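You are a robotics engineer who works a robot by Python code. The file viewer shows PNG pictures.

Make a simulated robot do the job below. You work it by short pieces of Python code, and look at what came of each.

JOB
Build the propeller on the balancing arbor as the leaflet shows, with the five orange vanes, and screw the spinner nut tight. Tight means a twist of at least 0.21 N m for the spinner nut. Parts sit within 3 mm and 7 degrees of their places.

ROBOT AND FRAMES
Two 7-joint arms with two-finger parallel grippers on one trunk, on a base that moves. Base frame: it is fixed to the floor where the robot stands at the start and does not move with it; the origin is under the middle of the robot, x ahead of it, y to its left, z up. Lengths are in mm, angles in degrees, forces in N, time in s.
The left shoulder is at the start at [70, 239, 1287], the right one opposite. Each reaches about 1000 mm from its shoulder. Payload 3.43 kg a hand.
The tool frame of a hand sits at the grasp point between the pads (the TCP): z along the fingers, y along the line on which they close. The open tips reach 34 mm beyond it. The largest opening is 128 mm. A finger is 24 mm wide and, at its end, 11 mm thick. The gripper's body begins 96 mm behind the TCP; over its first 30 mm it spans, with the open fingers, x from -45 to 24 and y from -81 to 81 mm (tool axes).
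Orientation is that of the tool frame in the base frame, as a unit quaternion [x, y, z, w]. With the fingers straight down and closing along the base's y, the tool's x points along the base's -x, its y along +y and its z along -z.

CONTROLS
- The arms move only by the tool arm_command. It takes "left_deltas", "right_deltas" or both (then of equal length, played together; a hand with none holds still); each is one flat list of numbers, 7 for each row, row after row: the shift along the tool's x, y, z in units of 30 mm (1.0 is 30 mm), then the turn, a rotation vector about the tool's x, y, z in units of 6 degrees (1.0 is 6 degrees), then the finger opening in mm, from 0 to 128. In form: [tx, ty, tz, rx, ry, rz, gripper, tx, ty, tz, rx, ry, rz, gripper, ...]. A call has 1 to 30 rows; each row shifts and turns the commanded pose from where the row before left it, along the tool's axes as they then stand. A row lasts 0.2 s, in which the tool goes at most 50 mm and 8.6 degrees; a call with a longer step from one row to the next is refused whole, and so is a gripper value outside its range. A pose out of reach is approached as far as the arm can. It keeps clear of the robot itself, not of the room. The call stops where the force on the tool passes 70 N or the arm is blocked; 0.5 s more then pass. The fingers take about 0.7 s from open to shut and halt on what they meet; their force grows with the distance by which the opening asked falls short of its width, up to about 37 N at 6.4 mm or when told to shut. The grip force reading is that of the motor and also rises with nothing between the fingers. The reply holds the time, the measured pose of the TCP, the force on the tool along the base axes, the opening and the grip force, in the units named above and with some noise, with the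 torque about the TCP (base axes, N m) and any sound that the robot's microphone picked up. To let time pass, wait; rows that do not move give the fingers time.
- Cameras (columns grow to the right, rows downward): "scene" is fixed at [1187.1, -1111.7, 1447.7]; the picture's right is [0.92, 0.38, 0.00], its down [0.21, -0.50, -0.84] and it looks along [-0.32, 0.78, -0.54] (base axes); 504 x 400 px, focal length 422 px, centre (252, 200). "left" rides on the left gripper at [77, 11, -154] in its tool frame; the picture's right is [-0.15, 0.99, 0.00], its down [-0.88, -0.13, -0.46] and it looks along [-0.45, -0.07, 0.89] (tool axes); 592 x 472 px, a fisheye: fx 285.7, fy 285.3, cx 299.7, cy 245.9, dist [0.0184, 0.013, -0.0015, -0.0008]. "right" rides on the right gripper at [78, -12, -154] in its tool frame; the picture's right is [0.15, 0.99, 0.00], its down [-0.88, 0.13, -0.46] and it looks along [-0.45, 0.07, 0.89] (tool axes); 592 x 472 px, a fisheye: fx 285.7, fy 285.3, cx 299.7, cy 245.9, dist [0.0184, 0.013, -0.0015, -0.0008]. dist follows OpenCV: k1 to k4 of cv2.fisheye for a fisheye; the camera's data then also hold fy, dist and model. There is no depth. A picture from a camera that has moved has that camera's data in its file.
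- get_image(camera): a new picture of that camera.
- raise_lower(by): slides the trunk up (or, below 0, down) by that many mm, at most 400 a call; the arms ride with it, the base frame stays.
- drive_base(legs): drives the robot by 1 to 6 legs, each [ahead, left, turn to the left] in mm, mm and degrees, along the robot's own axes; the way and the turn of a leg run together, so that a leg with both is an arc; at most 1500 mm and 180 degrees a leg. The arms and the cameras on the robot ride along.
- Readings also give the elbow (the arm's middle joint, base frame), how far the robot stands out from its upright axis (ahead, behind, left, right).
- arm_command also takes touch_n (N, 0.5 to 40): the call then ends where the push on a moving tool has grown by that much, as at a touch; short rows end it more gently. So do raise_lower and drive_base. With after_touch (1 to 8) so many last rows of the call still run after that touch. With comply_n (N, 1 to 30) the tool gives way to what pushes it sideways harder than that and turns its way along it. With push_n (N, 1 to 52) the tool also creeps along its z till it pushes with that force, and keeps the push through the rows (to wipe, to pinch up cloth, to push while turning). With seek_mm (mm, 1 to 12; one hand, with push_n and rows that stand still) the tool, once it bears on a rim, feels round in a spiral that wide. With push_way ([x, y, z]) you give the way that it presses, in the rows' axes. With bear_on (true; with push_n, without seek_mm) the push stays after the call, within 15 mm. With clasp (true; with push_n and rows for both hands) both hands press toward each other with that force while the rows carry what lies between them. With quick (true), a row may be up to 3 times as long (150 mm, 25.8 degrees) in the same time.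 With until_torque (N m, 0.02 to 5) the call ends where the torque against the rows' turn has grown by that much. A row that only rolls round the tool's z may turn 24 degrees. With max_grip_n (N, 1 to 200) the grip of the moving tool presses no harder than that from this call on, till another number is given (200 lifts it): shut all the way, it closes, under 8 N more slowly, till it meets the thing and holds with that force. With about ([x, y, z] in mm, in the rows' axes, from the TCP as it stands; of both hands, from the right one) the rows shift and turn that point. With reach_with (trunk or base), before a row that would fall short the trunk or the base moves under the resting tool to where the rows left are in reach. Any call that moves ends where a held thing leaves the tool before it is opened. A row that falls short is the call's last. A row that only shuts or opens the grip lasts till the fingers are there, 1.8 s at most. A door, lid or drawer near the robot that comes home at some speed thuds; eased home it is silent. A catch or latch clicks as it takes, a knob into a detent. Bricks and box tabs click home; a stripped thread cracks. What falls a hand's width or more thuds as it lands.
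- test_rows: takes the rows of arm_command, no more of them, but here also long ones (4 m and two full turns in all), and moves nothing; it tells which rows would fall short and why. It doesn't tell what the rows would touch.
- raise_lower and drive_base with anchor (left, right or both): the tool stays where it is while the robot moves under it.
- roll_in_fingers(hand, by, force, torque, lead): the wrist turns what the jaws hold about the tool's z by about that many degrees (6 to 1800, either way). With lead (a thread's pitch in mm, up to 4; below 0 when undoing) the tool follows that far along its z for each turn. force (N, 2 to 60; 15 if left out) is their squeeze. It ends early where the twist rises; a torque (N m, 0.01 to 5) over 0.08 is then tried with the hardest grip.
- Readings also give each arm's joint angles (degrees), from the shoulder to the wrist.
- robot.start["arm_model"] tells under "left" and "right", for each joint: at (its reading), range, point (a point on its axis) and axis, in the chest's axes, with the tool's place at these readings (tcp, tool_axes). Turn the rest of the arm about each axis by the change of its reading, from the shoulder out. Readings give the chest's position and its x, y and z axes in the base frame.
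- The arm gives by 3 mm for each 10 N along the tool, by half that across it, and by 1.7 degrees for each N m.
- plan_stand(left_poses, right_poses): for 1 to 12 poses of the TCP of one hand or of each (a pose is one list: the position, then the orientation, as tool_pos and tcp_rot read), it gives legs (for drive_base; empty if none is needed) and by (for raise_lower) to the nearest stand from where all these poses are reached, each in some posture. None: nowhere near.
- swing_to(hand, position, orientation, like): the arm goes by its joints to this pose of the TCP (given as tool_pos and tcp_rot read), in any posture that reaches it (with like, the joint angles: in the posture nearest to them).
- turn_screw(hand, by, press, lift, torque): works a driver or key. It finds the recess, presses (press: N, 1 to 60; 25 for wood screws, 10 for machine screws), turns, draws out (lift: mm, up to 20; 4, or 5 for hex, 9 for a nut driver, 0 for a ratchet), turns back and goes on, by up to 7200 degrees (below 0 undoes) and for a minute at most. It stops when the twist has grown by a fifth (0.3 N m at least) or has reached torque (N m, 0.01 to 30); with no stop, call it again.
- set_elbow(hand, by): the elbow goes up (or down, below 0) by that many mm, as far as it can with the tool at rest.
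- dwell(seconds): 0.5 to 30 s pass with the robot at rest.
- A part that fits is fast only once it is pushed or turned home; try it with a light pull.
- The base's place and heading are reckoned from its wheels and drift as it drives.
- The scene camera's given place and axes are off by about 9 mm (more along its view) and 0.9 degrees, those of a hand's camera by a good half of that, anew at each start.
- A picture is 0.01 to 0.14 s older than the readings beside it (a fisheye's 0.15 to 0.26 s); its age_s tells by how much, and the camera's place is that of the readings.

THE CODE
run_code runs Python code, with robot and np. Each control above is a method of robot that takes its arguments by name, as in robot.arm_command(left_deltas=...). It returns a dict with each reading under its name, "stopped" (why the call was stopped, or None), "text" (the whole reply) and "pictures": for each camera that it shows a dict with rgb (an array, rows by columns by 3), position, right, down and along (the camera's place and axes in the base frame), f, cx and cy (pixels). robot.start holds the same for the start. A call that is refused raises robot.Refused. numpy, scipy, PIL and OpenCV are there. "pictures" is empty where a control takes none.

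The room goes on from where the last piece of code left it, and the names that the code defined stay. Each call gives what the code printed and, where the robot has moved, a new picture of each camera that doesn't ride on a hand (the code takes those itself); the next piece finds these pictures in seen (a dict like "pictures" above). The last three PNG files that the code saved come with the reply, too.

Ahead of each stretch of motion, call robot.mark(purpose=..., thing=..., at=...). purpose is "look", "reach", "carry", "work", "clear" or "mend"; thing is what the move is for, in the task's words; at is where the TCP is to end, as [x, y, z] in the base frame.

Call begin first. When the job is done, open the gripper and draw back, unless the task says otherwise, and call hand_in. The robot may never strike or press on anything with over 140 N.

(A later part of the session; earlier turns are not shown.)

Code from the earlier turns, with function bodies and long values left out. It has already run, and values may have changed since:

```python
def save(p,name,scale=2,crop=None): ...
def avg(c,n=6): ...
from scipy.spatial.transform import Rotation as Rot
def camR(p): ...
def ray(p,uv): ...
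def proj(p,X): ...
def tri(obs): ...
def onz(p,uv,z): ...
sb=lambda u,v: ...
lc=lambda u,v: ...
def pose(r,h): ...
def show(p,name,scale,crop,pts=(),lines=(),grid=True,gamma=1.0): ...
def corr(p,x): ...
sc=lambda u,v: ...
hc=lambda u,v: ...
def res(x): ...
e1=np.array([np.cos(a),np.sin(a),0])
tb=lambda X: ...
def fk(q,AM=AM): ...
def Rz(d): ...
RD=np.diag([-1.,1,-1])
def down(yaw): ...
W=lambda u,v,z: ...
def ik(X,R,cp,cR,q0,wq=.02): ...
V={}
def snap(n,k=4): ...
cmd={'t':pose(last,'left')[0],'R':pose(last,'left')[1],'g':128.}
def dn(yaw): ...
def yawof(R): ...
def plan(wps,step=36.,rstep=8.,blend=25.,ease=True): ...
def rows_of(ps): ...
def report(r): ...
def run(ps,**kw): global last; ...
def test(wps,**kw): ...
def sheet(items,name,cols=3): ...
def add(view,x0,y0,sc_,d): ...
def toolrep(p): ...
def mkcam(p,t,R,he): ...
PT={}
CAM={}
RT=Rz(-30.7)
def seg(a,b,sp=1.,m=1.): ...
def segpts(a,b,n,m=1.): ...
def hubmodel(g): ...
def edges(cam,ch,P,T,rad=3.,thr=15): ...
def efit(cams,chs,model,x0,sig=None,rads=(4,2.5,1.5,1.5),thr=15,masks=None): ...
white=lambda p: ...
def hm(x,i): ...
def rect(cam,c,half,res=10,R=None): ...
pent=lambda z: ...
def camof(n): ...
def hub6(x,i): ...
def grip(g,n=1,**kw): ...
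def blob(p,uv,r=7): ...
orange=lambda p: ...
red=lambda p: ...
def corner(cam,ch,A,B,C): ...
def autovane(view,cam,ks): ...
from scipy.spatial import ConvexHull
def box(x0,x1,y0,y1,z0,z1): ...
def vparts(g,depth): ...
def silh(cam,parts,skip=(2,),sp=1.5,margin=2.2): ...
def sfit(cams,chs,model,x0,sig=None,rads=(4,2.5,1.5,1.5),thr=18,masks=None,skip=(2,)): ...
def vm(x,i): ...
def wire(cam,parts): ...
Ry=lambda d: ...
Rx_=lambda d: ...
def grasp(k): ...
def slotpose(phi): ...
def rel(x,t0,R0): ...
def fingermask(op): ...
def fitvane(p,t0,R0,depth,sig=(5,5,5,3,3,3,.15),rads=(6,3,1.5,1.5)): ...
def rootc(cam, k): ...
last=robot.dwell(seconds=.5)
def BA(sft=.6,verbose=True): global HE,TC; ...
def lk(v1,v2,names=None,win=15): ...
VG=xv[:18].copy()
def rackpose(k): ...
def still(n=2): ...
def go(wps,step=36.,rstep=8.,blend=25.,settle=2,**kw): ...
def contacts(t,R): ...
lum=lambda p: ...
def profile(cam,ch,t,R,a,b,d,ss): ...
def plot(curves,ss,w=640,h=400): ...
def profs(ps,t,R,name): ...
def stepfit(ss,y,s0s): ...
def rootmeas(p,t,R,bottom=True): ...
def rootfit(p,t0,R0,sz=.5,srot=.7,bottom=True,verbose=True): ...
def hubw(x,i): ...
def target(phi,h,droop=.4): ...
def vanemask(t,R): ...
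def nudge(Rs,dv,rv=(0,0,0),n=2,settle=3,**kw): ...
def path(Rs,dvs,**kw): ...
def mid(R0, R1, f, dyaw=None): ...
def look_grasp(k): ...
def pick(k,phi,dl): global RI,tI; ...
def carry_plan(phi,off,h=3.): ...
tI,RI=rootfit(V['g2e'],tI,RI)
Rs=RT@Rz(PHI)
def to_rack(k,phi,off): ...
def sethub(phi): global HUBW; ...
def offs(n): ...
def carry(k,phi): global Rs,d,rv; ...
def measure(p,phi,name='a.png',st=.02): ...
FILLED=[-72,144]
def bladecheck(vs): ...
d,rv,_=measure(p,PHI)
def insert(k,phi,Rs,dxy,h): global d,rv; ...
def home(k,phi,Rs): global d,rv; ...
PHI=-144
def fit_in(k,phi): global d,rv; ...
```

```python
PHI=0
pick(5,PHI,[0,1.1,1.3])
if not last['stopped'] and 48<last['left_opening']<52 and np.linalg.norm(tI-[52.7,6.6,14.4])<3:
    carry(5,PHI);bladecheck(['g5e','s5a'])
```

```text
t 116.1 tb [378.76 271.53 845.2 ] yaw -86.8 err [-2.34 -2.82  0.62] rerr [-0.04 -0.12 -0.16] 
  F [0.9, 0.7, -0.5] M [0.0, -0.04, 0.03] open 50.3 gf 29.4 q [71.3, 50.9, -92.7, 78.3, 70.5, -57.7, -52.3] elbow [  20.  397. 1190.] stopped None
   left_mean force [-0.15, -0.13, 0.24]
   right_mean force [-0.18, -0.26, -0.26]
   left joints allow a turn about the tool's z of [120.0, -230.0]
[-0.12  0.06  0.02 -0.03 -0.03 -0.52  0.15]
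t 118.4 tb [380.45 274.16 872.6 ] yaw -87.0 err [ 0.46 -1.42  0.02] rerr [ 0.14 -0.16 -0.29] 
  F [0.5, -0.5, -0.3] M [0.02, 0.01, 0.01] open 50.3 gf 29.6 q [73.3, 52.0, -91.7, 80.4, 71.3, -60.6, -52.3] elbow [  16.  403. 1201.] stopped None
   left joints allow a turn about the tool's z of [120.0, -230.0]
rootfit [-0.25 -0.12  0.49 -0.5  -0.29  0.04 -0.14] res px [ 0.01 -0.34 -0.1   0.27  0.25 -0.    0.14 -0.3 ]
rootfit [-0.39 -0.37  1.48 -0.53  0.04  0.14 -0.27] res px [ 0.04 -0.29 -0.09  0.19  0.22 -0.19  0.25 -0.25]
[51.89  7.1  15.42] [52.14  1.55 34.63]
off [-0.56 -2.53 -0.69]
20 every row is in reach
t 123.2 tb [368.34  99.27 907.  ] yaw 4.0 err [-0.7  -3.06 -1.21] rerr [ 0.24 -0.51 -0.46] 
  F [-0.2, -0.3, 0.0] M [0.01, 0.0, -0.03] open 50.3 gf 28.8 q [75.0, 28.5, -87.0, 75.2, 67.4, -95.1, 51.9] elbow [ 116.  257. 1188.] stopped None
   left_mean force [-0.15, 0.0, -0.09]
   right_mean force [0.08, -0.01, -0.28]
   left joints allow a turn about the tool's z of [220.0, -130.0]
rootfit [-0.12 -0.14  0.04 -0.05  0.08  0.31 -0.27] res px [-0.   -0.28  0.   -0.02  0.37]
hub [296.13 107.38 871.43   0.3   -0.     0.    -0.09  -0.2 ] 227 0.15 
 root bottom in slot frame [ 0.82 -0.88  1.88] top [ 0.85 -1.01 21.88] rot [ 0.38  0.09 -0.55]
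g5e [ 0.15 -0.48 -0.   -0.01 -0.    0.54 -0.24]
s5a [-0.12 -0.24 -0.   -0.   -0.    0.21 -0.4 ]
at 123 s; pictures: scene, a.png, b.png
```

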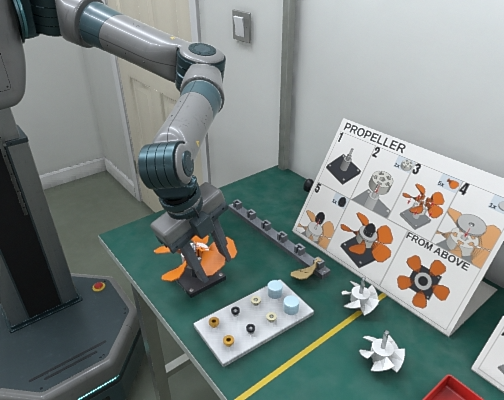

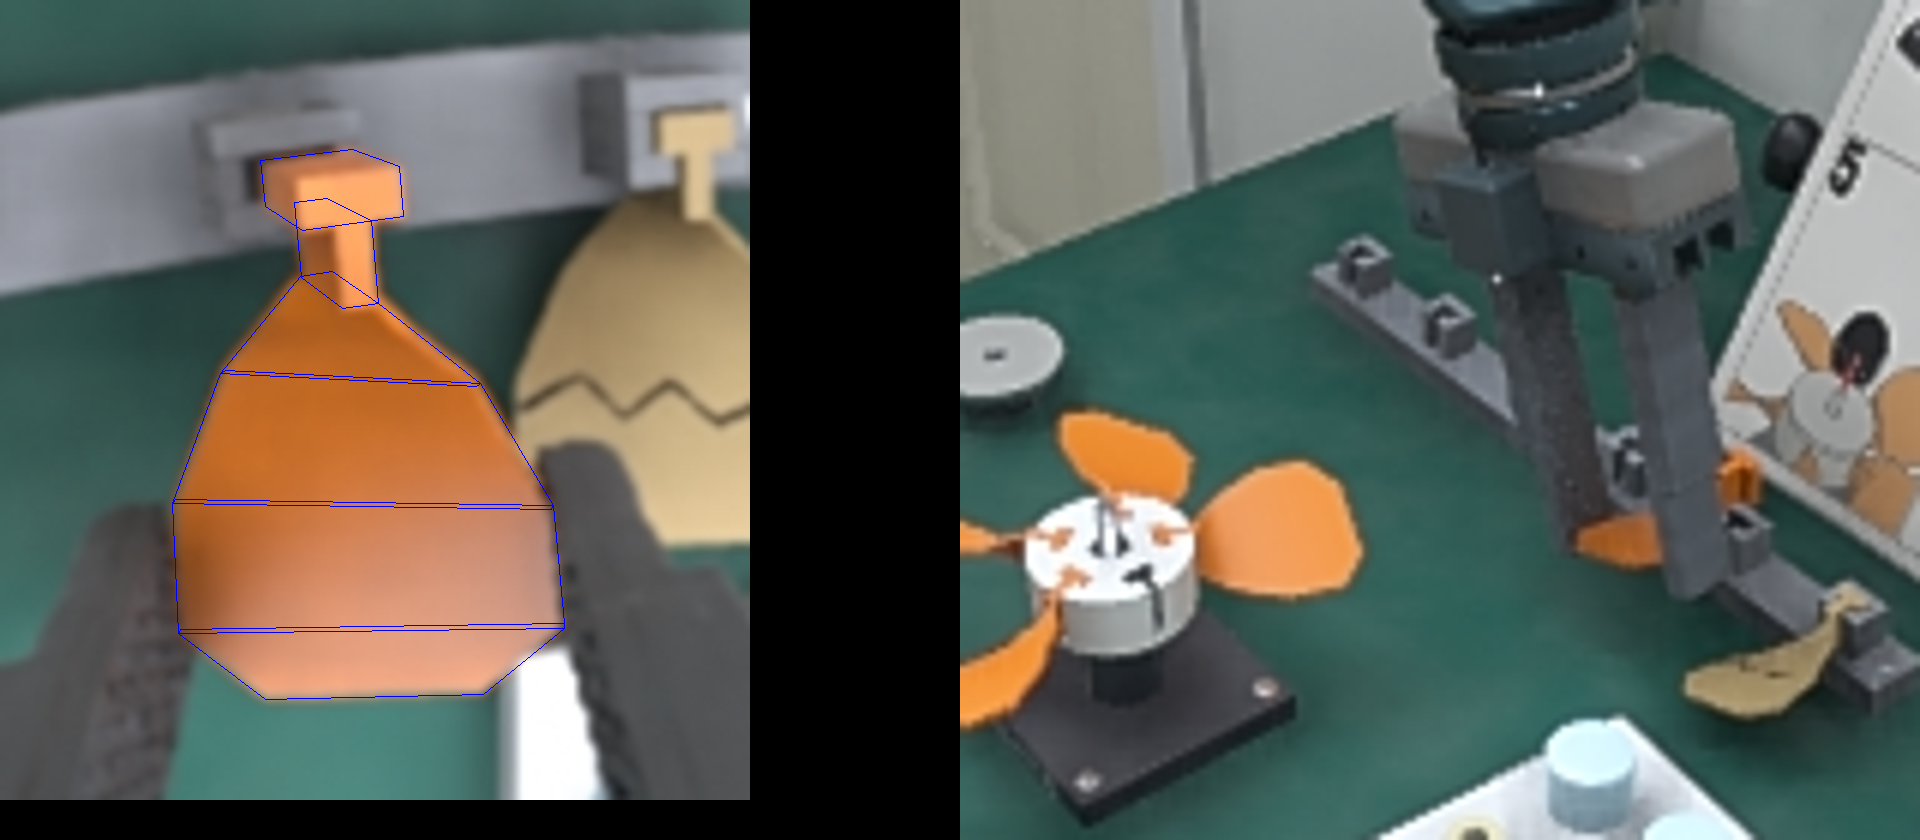

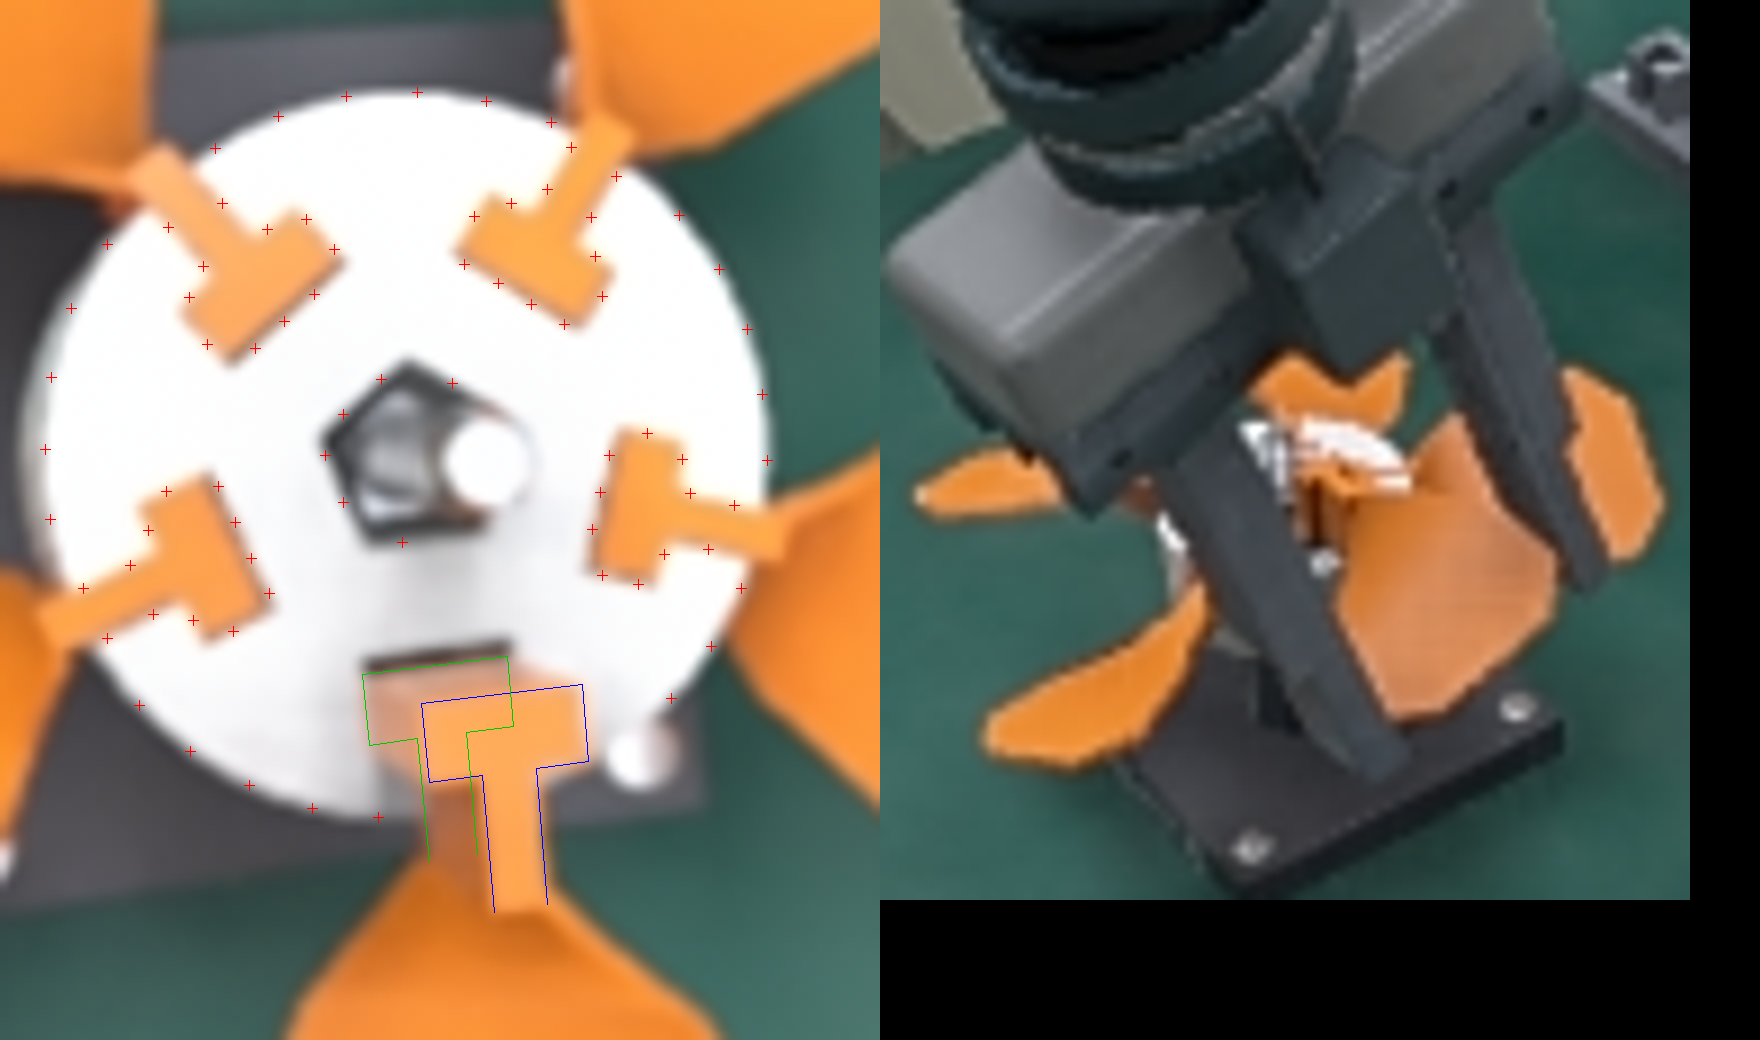

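```python
r=nudge(Rs,[-d[0],-d[1],-.7],[0,.2,.4],n=1,settle=2)
p=snap('s5b',8);d,rv,_=measure(p,PHI)
if abs(d[:2]).max()<1.4 and d[2]>-.3: insert(5,PHI,Rs,list(-.65*d[:2]),max(d[2],.5))
```

```text
t 123.9 tb [367.95 100.31 905.7 ] yaw 4.6 err [-0.58 -3.37 -1.63] rerr [ 0.04 -0.04 -0.19] 
  F [0.3, 0.5, -0.5] M [0.01, 0.02, -0.02] open 50.3 gf 29.0 q [74.9, 28.5, -86.8, 74.8, 67.8, -95.1, 51.9] elbow [ 116.  257. 1182.] stopped None
   left_mean force [0.27, 0.16, -0.48]
   right_mean force [-0.15, -0.22, -0.19]
   left joints allow a turn about the tool's z of [220.0, -130.0]
hub [296.77 106.57 871.48   0.36  -0.     0.    -0.03  -0.2 ] 227 0.20 
 root bottom in slot frame [-0.04 -0.06  1.46] top [ 0.12 -0.08 21.46] rot [ 0.06  0.44 -0.09]
t 125.6 tb [368.09 100.86 899.7 ] yaw 4.6 err [-0.22 -2.99 -3.17] rerr [ 0.04 -0.04 -0.19] 
  F [1.5, 0.4, 0.2] M [-0.01, -0.05, -0.04] open 50.3 gf 28.9 q [74.5, 28.5, -86.8, 74.6, 67.5, -94.7, 51.8] elbow [ 113.  262. 1182.] stopped None
   left joints allow a turn about the tool's z of [220.0, -130.0]
hub [296.76 106.78 869.89   0.83   0.     0.    -0.03  -0.2 ] 229 0.19 
 root bottom in slot frame [-0.46  0.57 -2.65] top [-0.28  0.57 17.35] rot [ 0.02  0.49 -0.54]
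t 127.7 tb [367.97 100.09 885.3 ] yaw 4.7 err [-0.77 -3.23 -0.02] rerr [ 0.26 -0.1  -0.07] 
  F [0.7, -2.7, 2.0] M [0.07, 0.04, 0.04] open 50.3 gf 29.5 q [73.8, 27.9, -88.2, 73.1, 67.5, -92.9, 51.7] elbow [ 117.  253. 1180.] stopped None
   left_mean force [-0.52, -1.78, 1.4]
   right_mean force [0.08, 0.14, -0.1]
   left joints allow a turn about the tool's z of [220.0, -140.0]
hub [296.73 106.1  871.92   1.89  -0.16   0.28  -0.07  -0.26] 232 0.15 
 root bottom in slot frame [ -0.32   0.4  -19.71] top [-0.19  0.27  0.29] rot [ 0.36  0.36 -1.45]
at 128 s; pictures: scene, a.png
```

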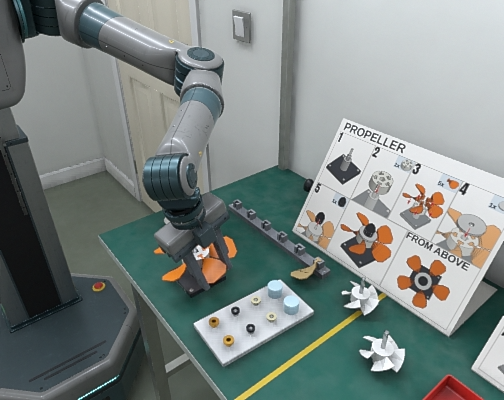

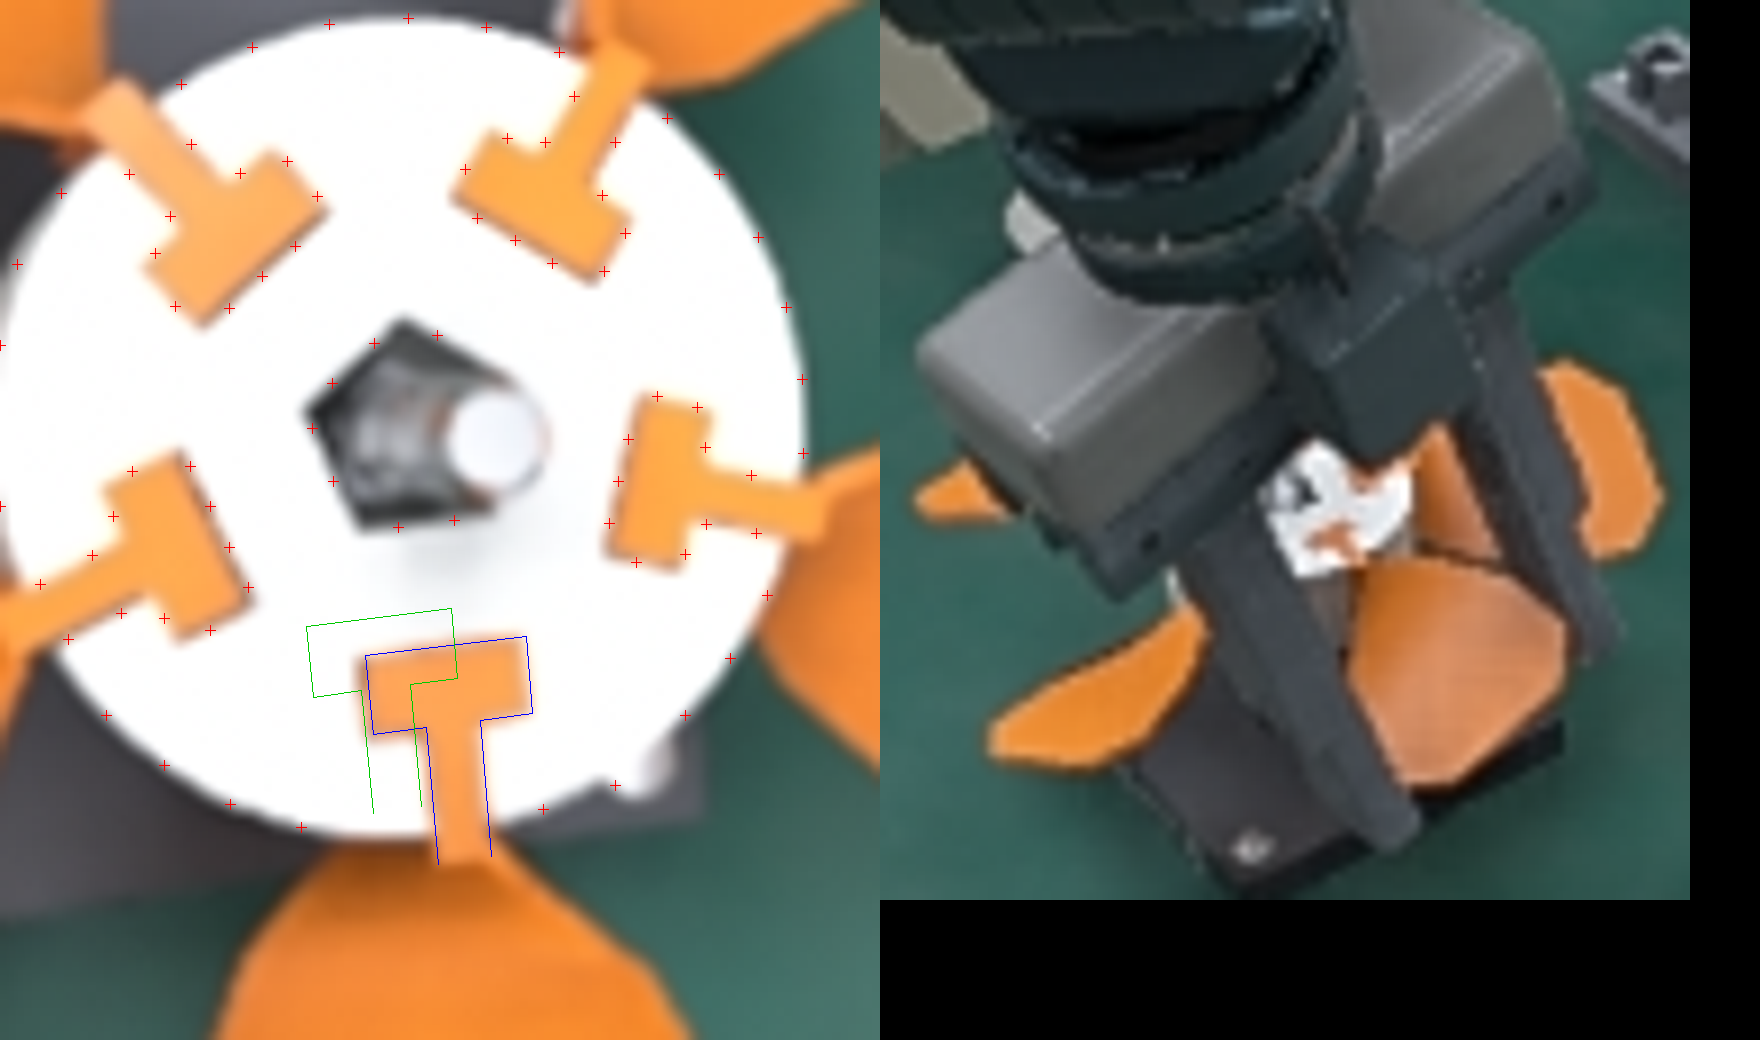

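```python
FILLED.append(0)
t0,R0=cmd['t'].copy(),cmd['R'].copy()
robot.mark(purpose='clear',thing='orange vane',at=(t0-60*R0[:,2]).tolist())
grip(60,2);snap('rel5',8)
OFF=np.array([-.6,-2.8,-1.]);RC=Rot.from_rotvec(np.radians([-.12,.15,0])).as_matrix()
tw=W(97.3,166.6,846);R=RC@dn(10)
robot.mark(purpose='reach',thing='cover plate',at=tw.tolist());t=tw-OFF
a=t0-66*R0[:,2]
r=go([(t0-30*R0[:,2],R0,60),(a,R0,60),(W(300,105,960),mid(R0,R,.4),66),(W(200,138,940),mid(R0,R,.8),72),(t+[0,0,50],R,76),(t+[0,0,14],R,76)],step=32,blend=14)
p=snap('w0',6)
def circ(r,n=48):
    a=np.arange(n)*2*np.pi/n;return np.c_[r*np.cos(a),r*np.sin(a),0*a],np.c_[-np.sin(a),np.cos(a),0*a]
def wm(x,i):
    P,T=circ(x[3]);P2,T2=circ(x[4],16);return W(*x[:3])+np.r_[P,P2],np.r_[T,-T2],0
cs=[camof('w0'),CAM['v0'],CAM['h0']]
x,inf=efit(cs[1:],[white(c) for c in cs[1:]],wm,[97.3,166.6,816.5,29.2,4.4]);print(x,inf['n'],inf['rms'])
xw,inf=efit(cs[:1],[white(c) for c in cs[:1]],wm,x,sig=[9,9,.01,9,9],rads=(6,3,1.5));print(xw,inf['n'],inf['rms'])
sheet([(p,5,(210,140,390,300),inf['E'][0][0][inf['E'][0][2]]),(p['S'],10,(140,170,215,245))],'a.png',2)
save(V['rel5'],'b.png',2)
```

```text
t 128.5 tb [366.33 101.68 884.4 ] yaw 4.7 err [-1.37 -1.03 -0.92] rerr [ 0.26 -0.1  -0.07] 
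  F [-0.7, 0.4, -0.4] M [0.02, -0.01, 0.04] open 60.3 gf 0.0 q [73.8, 27.9, -88.3, 73.1, 67.5, -92.9, 51.7] elbow [ 116.  255. 1176.] stopped None
   left_mean force [0.35, -0.49, 0.58]
   right_mean force [-0.07, -0.13, 0.16]
   left joints allow a turn about the tool's z of [220.0, -140.0]
t 132.3 tb [ 96.23 167.39 858.3 ] yaw 9.8 err [-1.12 -1.58 -2.7 ] rerr [ 0.21 -0.28 -0.17] 
  F [0.1, 0.8, 0.8] M [0.01, 0.02, 0.0] open 76.0 gf 0.1 q [58.1, 63.6, -85.3, 126.3, 64.0, -79.5, 74.9] elbow [ -70.  453. 1173.] stopped None
   left_mean force [0.23, -0.37, -0.21]
   right_mean force [-0.36, -0.05, -0.19]
   left joints allow a turn about the tool's z of [250.0, -100.0]
[ 97.28 166.58 816.22  29.48   4.76] 128 0.14722390175853986
[ 97.62 166.54 816.22  29.4    4.85] 64 0.14905096212356903
at 132 s; pictures: scene, a.png, b.png
```

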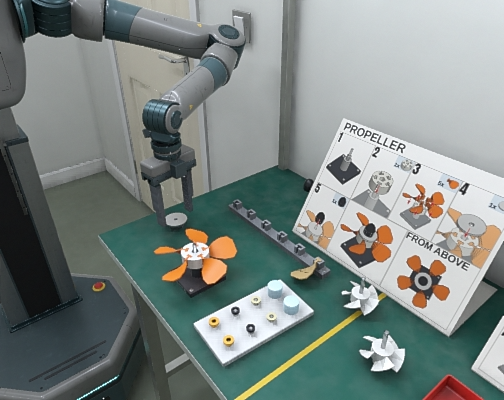

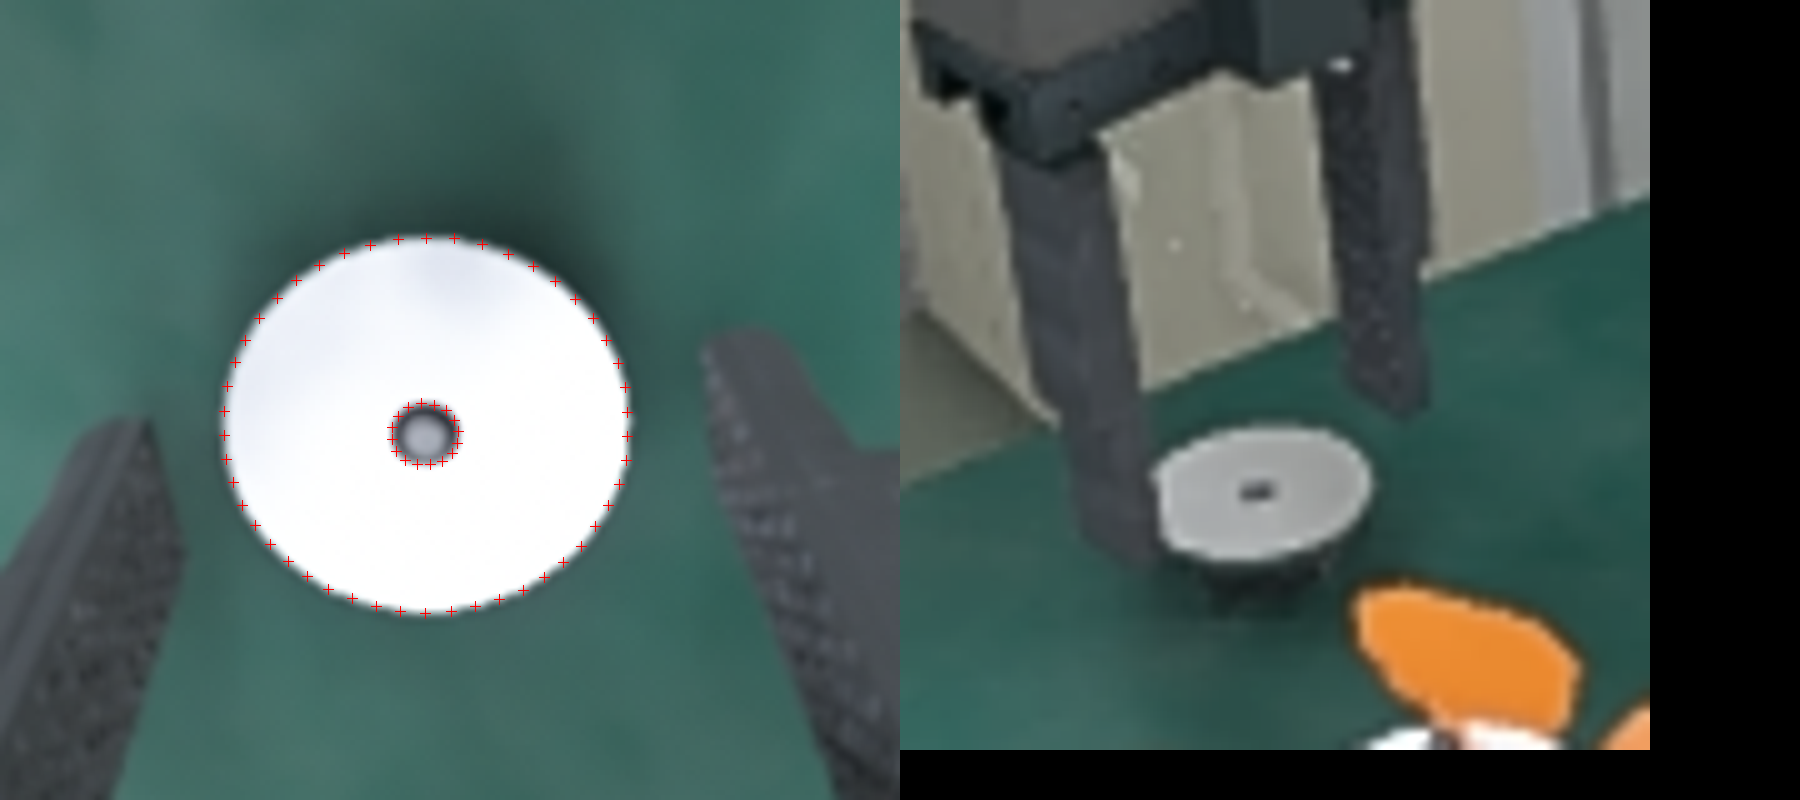

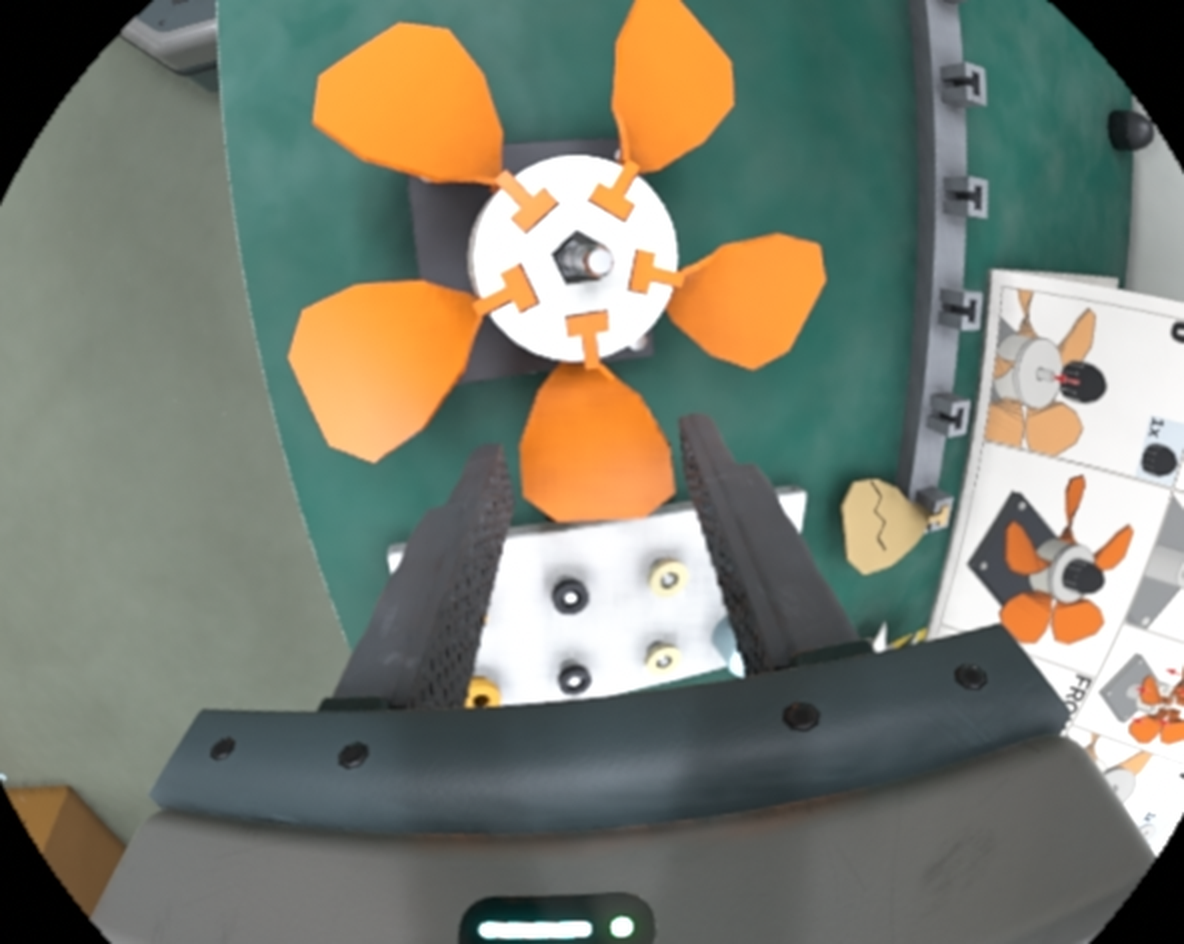

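```python
tt,RR=toolrep(p);sh=W(xw[0],xw[1],845.5)-tt;print(RT.T@sh)
t=cmd['t']+sh;R=cmd['R']
r=run([(t+[0,0,8],R,72.),(t+[0,0,3],R,68.),(t,R,66.),(t,R,66.),(t,R,0.),(t,R,0.)],max_grip_n=25)
p=snap('w1',6)
def wt(x,i):
    P,T=circ(29.3);P2,T2=circ(4.95,16);R=RD@Rot.from_rotvec(np.radians([x[3],x[4],0])).as_matrix();return x[:3]+np.r_[P,P2]@R.T,np.r_[T,-T2]@R.T,x[5]
xp,inf=efit([TC],[white(p)],wt,[0,0,29.3,0,0,0]);print(xp,inf['n'],inf['rms'],inf['sd'])
sheet([(p,5,(210,140,390,300),inf['E'][0][0][inf['E'][0][2]]),(p['S'],10,(140,170,215,245))],'a.png',2)
```

```text
[  1.07  -1.34 -12.86]
t 134.3 tb [ 98.73 166.9  845.2 ] yaw 9.8 err [ 0.54 -1.58 -2.94] rerr [ 0.35 -0.19 -0.17] 
  F [1.1, 1.6, -0.8] M [0.09, -0.02, -0.03] open 56.0 gf 21.4 q [57.0, 62.6, -85.6, 125.0, 62.9, -78.8, 74.8] elbow [ -70.  447. 1167.] stopped None
   left_mean force [0.37, 0.39, 0.06]
   right_mean force [-0.11, 0.12, 0.21]
   left joints allow a turn about the tool's z of [250.0, -100.0]
[ 0.86 -0.11 30.12 -0.73 -1.07  0.05] 64 0.15023701239114123 [0.15 0.05 0.36 0.31 0.36 0.06]
at 134 s; pictures: scene, a.png
```

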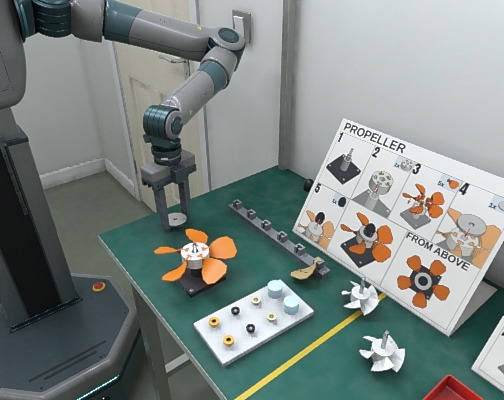

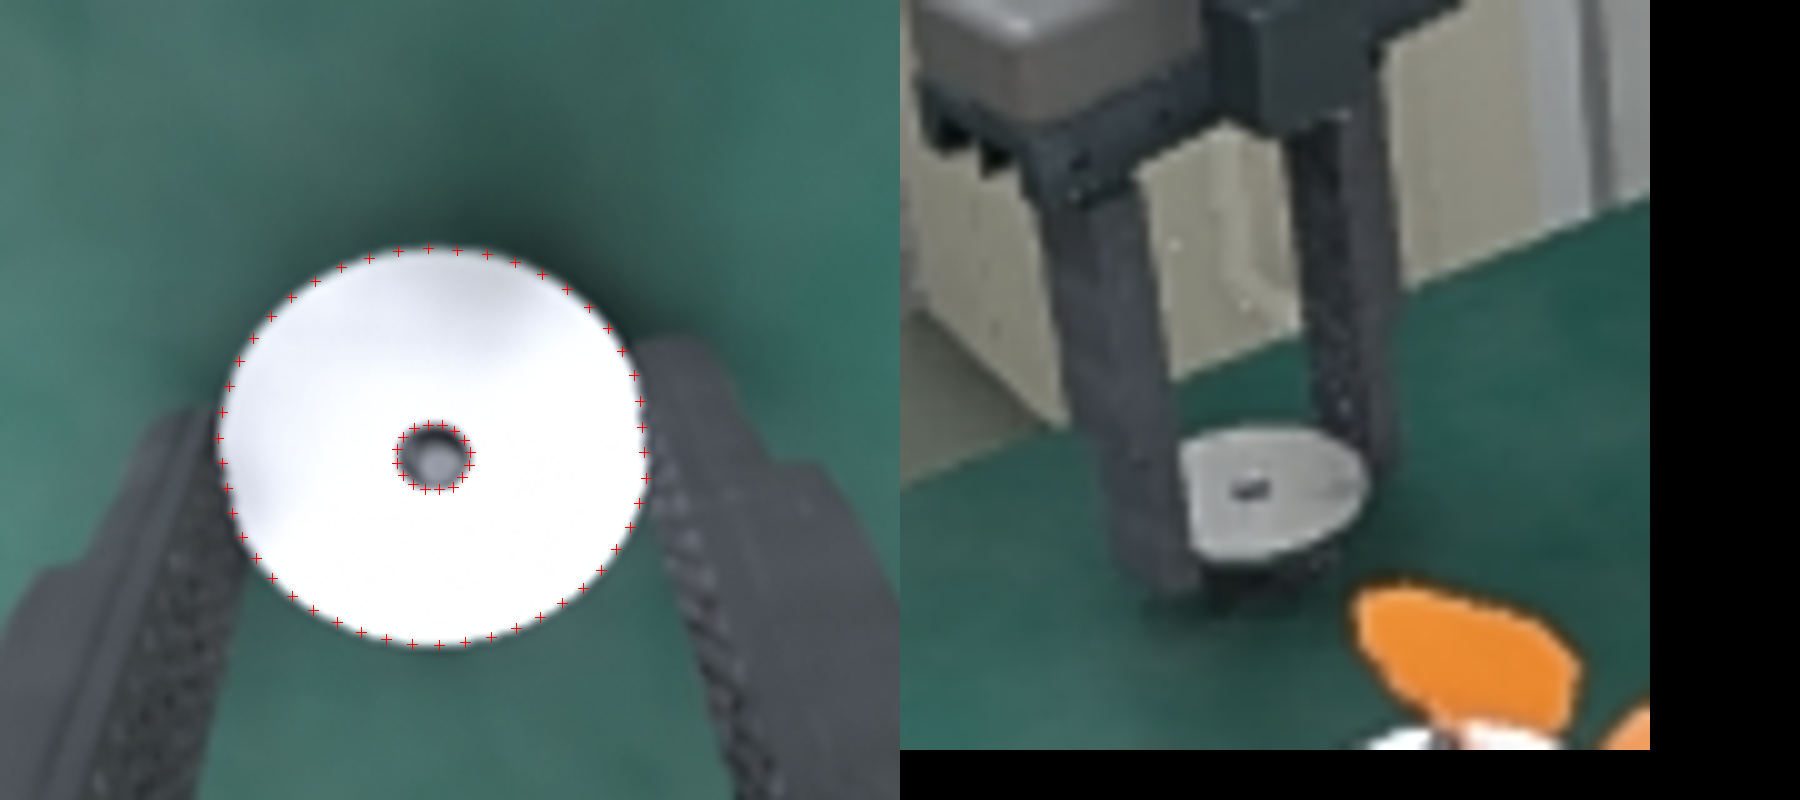

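```python
robot.mark(purpose='carry',thing='cover plate',at=W(296.5,106.4,907).tolist())
r=go([(cmd['t']+[0,0,16],None)],step=8,settle=0)
p=snap('w2',3);xp,inf=efit([TC],[white(p)],wt,xp);print(xp,inf['n'],inf['rms'])
if 54<r['left_opening']<59 and xp[2]<32 and abs(xp[4])<5:
    OFF=np.array([-.5,-2.3,-2.6]);R=cmd['R'];t=W(296.5,106.4,891.7+4+4+xp[2])-R@[xp[0],xp[1],0]-OFF
    ps=plan([(cmd['t']+[0,0,50],None),(W(165,146,952),None),(t+[0,0,22]-e1*8,None),(t+[0,0,8],None)],step=28,blend=16)+[(t+[0,0,h],R,0.) for h in (3,0,0,0)]
    r=run(ps)
    p=snap('w3',8);xp,inf=efit([TC],[white(p)],wt,xp);print(xp,inf['n'],inf['rms'])
    c=camof('w3')
    sheet([(p,3.5,(160,90,440,350),proj(c,[PT[n] for n in ['b1','b2','b3','b4','tip']])),(p['S'],8,(150,195,245,300))],'a.png',2)
```

```text
t 135.2 tb [ 98.48 164.77 861.9 ] yaw 9.8 err [-0.76 -3.28 -2.24] rerr [ 0.23 -0.17 -0.17] 
  F [-0.4, 0.3, -0.1] M [-0.01, 0.0, -0.01] open 56.0 gf 21.5 q [58.2, 63.2, -84.7, 126.2, 64.6, -80.1, 74.8] elbow [ -70.  450. 1172.] stopped None
   left joints allow a turn about the tool's z of [250.0, -100.0]
[ 0.45 -0.15 31.13 -0.85 -1.12  0.28] 64 0.19407430483725946
t 139.1 tb [297.94 106.78 931.3 ] yaw 9.8 err [ 0.46 -2.7  -2.13] rerr [ 0.23 -0.17 -0.17] 
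  F [0.2, 0.5, -0.5] M [0.01, -0.02, 0.01] open 56.0 gf 21.6 q [71.9, 42.9, -80.2, 95.0, 76.5, -88.6, 61.3] elbow [  61.  350. 1190.] stopped None
   left_mean force [0.12, 0.32, -0.46]
   right_mean force [-0.02, -0.16, 0.03]
   left joints allow a turn about the tool's z of [230.0, -110.0]
[ 0.25 -0.24 31.42 -0.46 -1.63  0.16] 64 0.25887368818460904
at 139 s; pictures: scene, a.png
```

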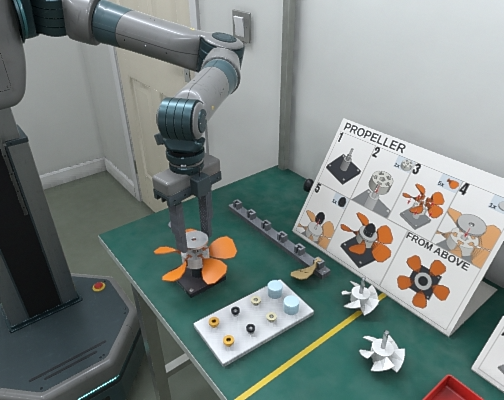

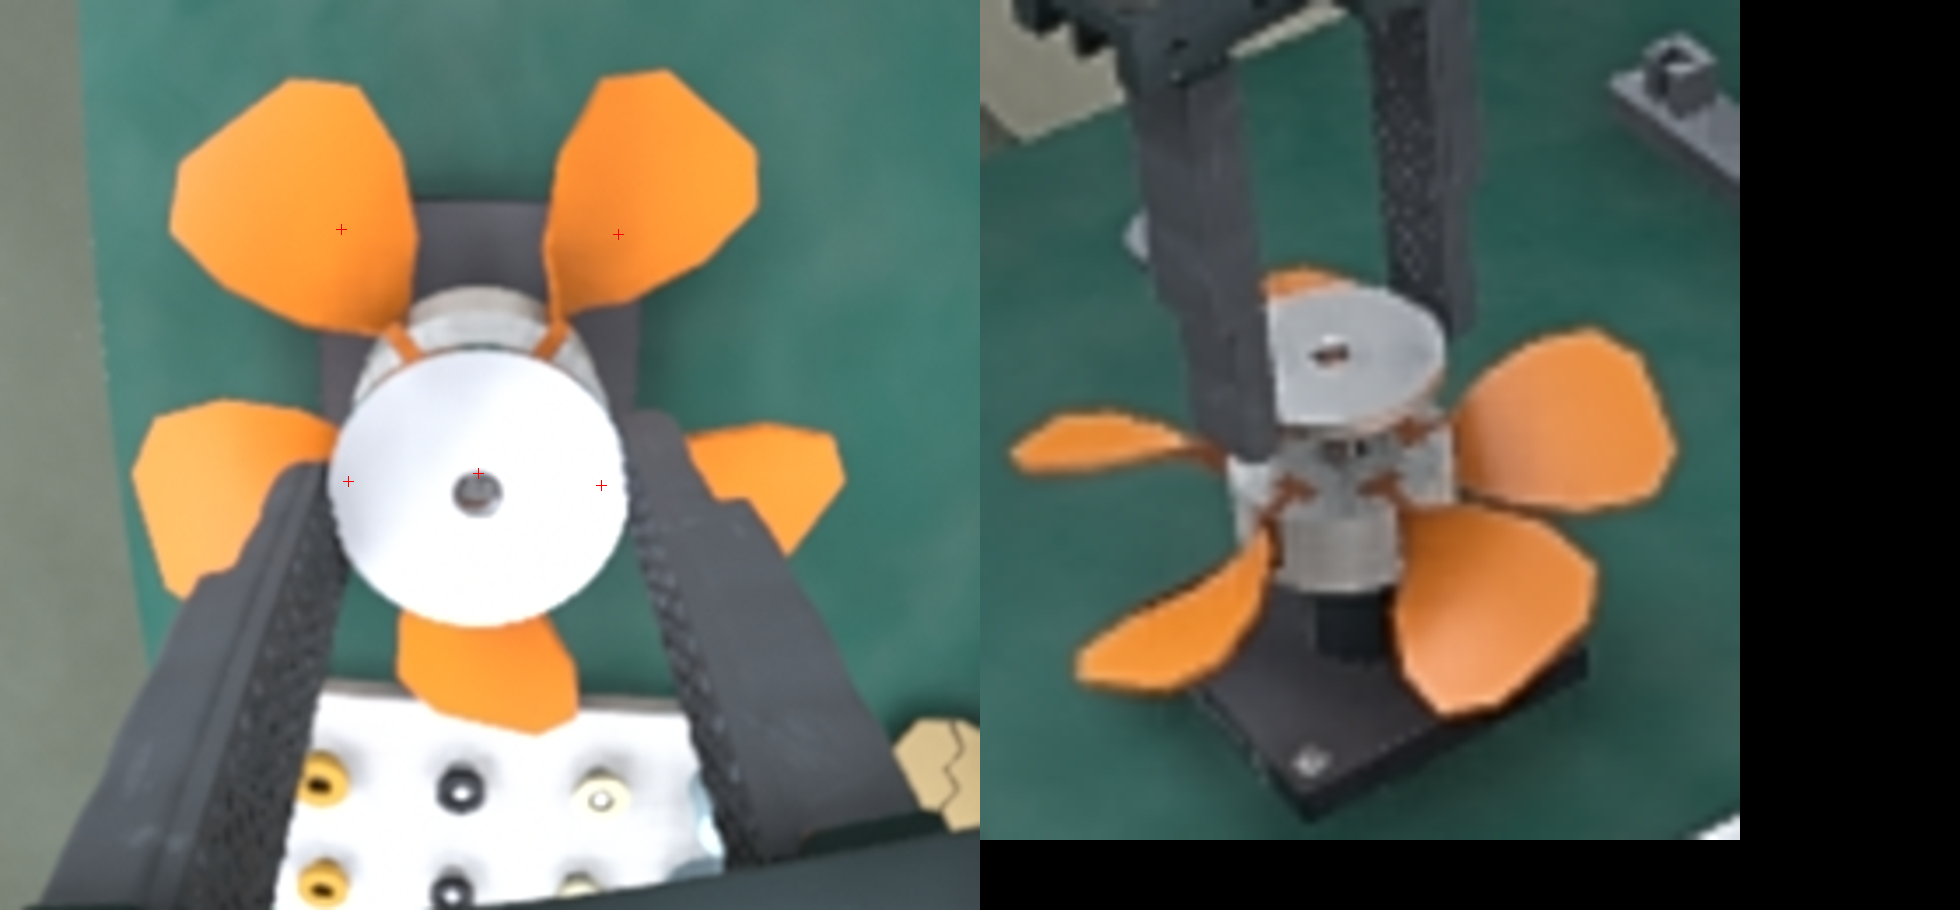

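```python
d,rv,_=measure(V['rel5'],0,'b.png')
c5=camof('rel5');tip5=onz(c5,blob(V['rel5'],(299.7,131),6),891.9);print('tip in rel5',tb(tip5))
def propfit(views,x0=None):
    cs=[camof(v) for v in views];prs=[(j,k) for j in range(len(views)) for k in range(5)]
    def m(x,i):
        j,k=prs[i];q=x[4*k:4*k+4];h=W(*x[22+3*j:25+3*j]);R0=RT@Rz(72*k+x[20]);R=R0@Rot.from_rotvec(np.radians(q[:3])).as_matrix()
        return [h+R0@[18.65,q[3],0]+P@R.T for P in vparts(VG,2)],x[21]
    x0=np.r_[np.tile([0,1.6,0,0],5),1.5,0,np.tile([296.4,106.3,871.6],len(views))]
    def mk(j):
        fm=fingermask(V[views[j]]['open']);H=ConvexHull(proj(TC,wt(xp,0)[0]))
        if views[j].startswith('w'): return lambda e,n:fm(e,n)&((e@H.equations[:,:2].T+H.equations[:,2]).max(1)>4)&(e[:,1]>5)
        return lambda e,n:fm(e,n)&(e[:,1]>5)
    x,inf=sfit([cs[j] for j,k in prs],[orange(cs[j]) for j,k in prs],m,x0,sig=np.r_[np.tile([.3,.2,1,.05],5),2,.3,np.tile([3,3,.3],len(views))],rads=(4,2,1.5),masks=[mk(j) for j,k in prs],skip=(0,1,2))
    print(x[:20].reshape(5,4),x[20:22],x[22:].reshape(-1,3),inf['n'],inf['rms']);return x
xx=propfit(['rel5','w3'])
c=camof('w3');hole=tb(c['tt']+c['RR']@xp[:3]);print('hole',hole,'same ray at z=30.3',tb(onz(c,proj(TC,xp[:3])[0],c['tt'][2]-30.3)))
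```

```text
hub [296.5  106.52 872.73   1.92  -0.     0.    -0.08  -0.24] 230 0.15 
 root bottom in slot frame [ -1.22   1.27 -20.93] top [-0.99  1.18 -0.93] rot [ 0.26  0.67 -1.48]
tip in rel5 [296.91 105.93 891.9 ]
[[-0.82  2.72  0.3   0.01]
 [-1.96  2.3  -0.18  1.15]
 [-0.13  1.86  0.34  0.48]
 [ 0.37  1.65  0.09 -0.22]
 [ 0.75  1.89  0.15 -1.05]] [ 1.73 -0.3 ] [[296.89 106.54 873.67]
 [296.39 106.8  872.81]] 1009 0.12558153977379743
hole [297.58 106.57 900.11] same ray at z=30.3 [297.08 106.56 901.23]
at 139 s; pictures: b.png
```

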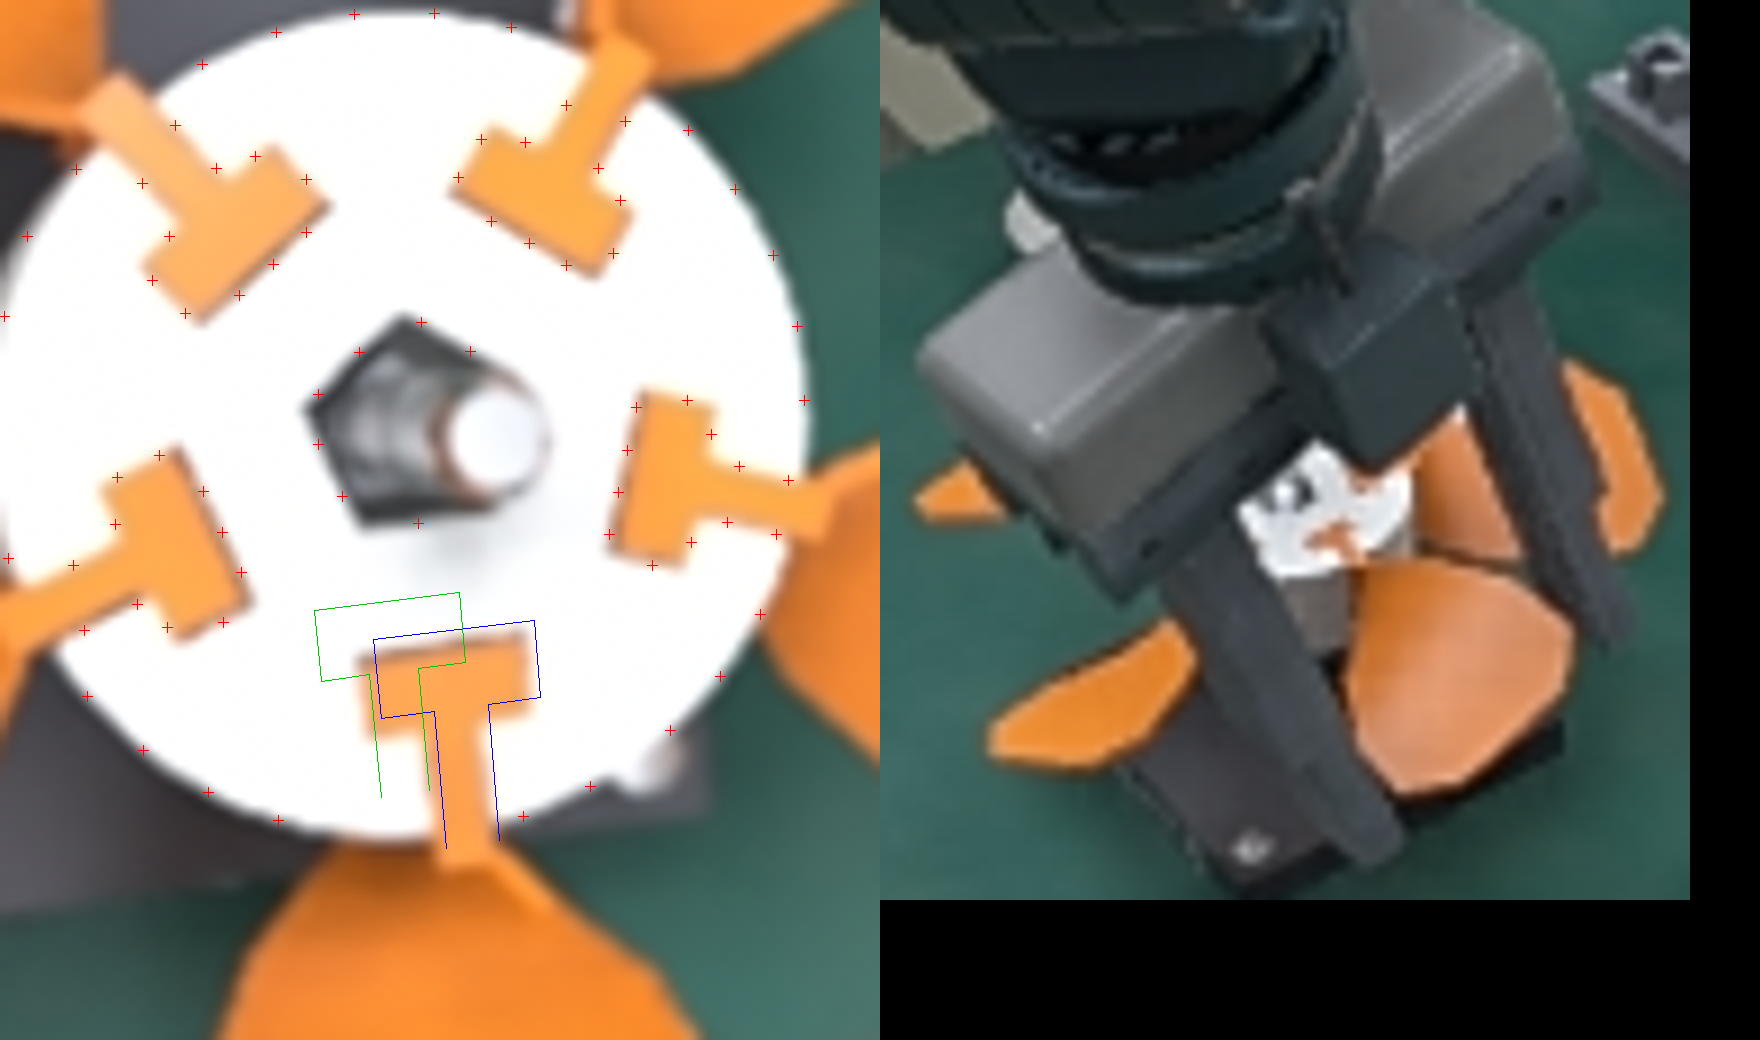

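```python
r=path(RT,[[-.8,-.1,-z] for z in (1,2.5,4,5.5,7,9,11)],touch_n=2.5)
p=snap('w4',6);xq,inf=efit([TC],[white(p)],wt,xp);print(xq,inf['n'],inf['rms'])
sheet([(p,7,(230,170,360,290)),(p['S'],8,(150,195,245,300))],'a.png',2)
```

```text
t 141.3 tb [296.72 106.87 923.2 ] yaw 9.8 err [ 0.2  -2.32  0.77] rerr [ 0.3  -0.42 -0.17] 
  F [1.7, 1.1, -0.2] M [0.04, -0.03, -0.01] open 56.0 gf 21.6 q [71.1, 42.7, -80.4, 94.8, 75.6, -87.9, 61.5] elbow [  58.  352. 1183.] stopped stopped in row 7 (left hand): the force on the tool changed by as much as was asked; the commanded pose now lies on the row's line, as far along as the tool got
   left joints allow a turn about the tool's z of [230.0, -110.0]
   stopped in row 7 (left hand) the force on the tool changed by as much as was asked; the commanded pose now lies on the row's line, as far along as the tool got
[ 0.43 -0.24 30.9  -0.33 -0.84  0.16] 64 0.24221245500992677
at 141 s; pictures: scene, a.png
```

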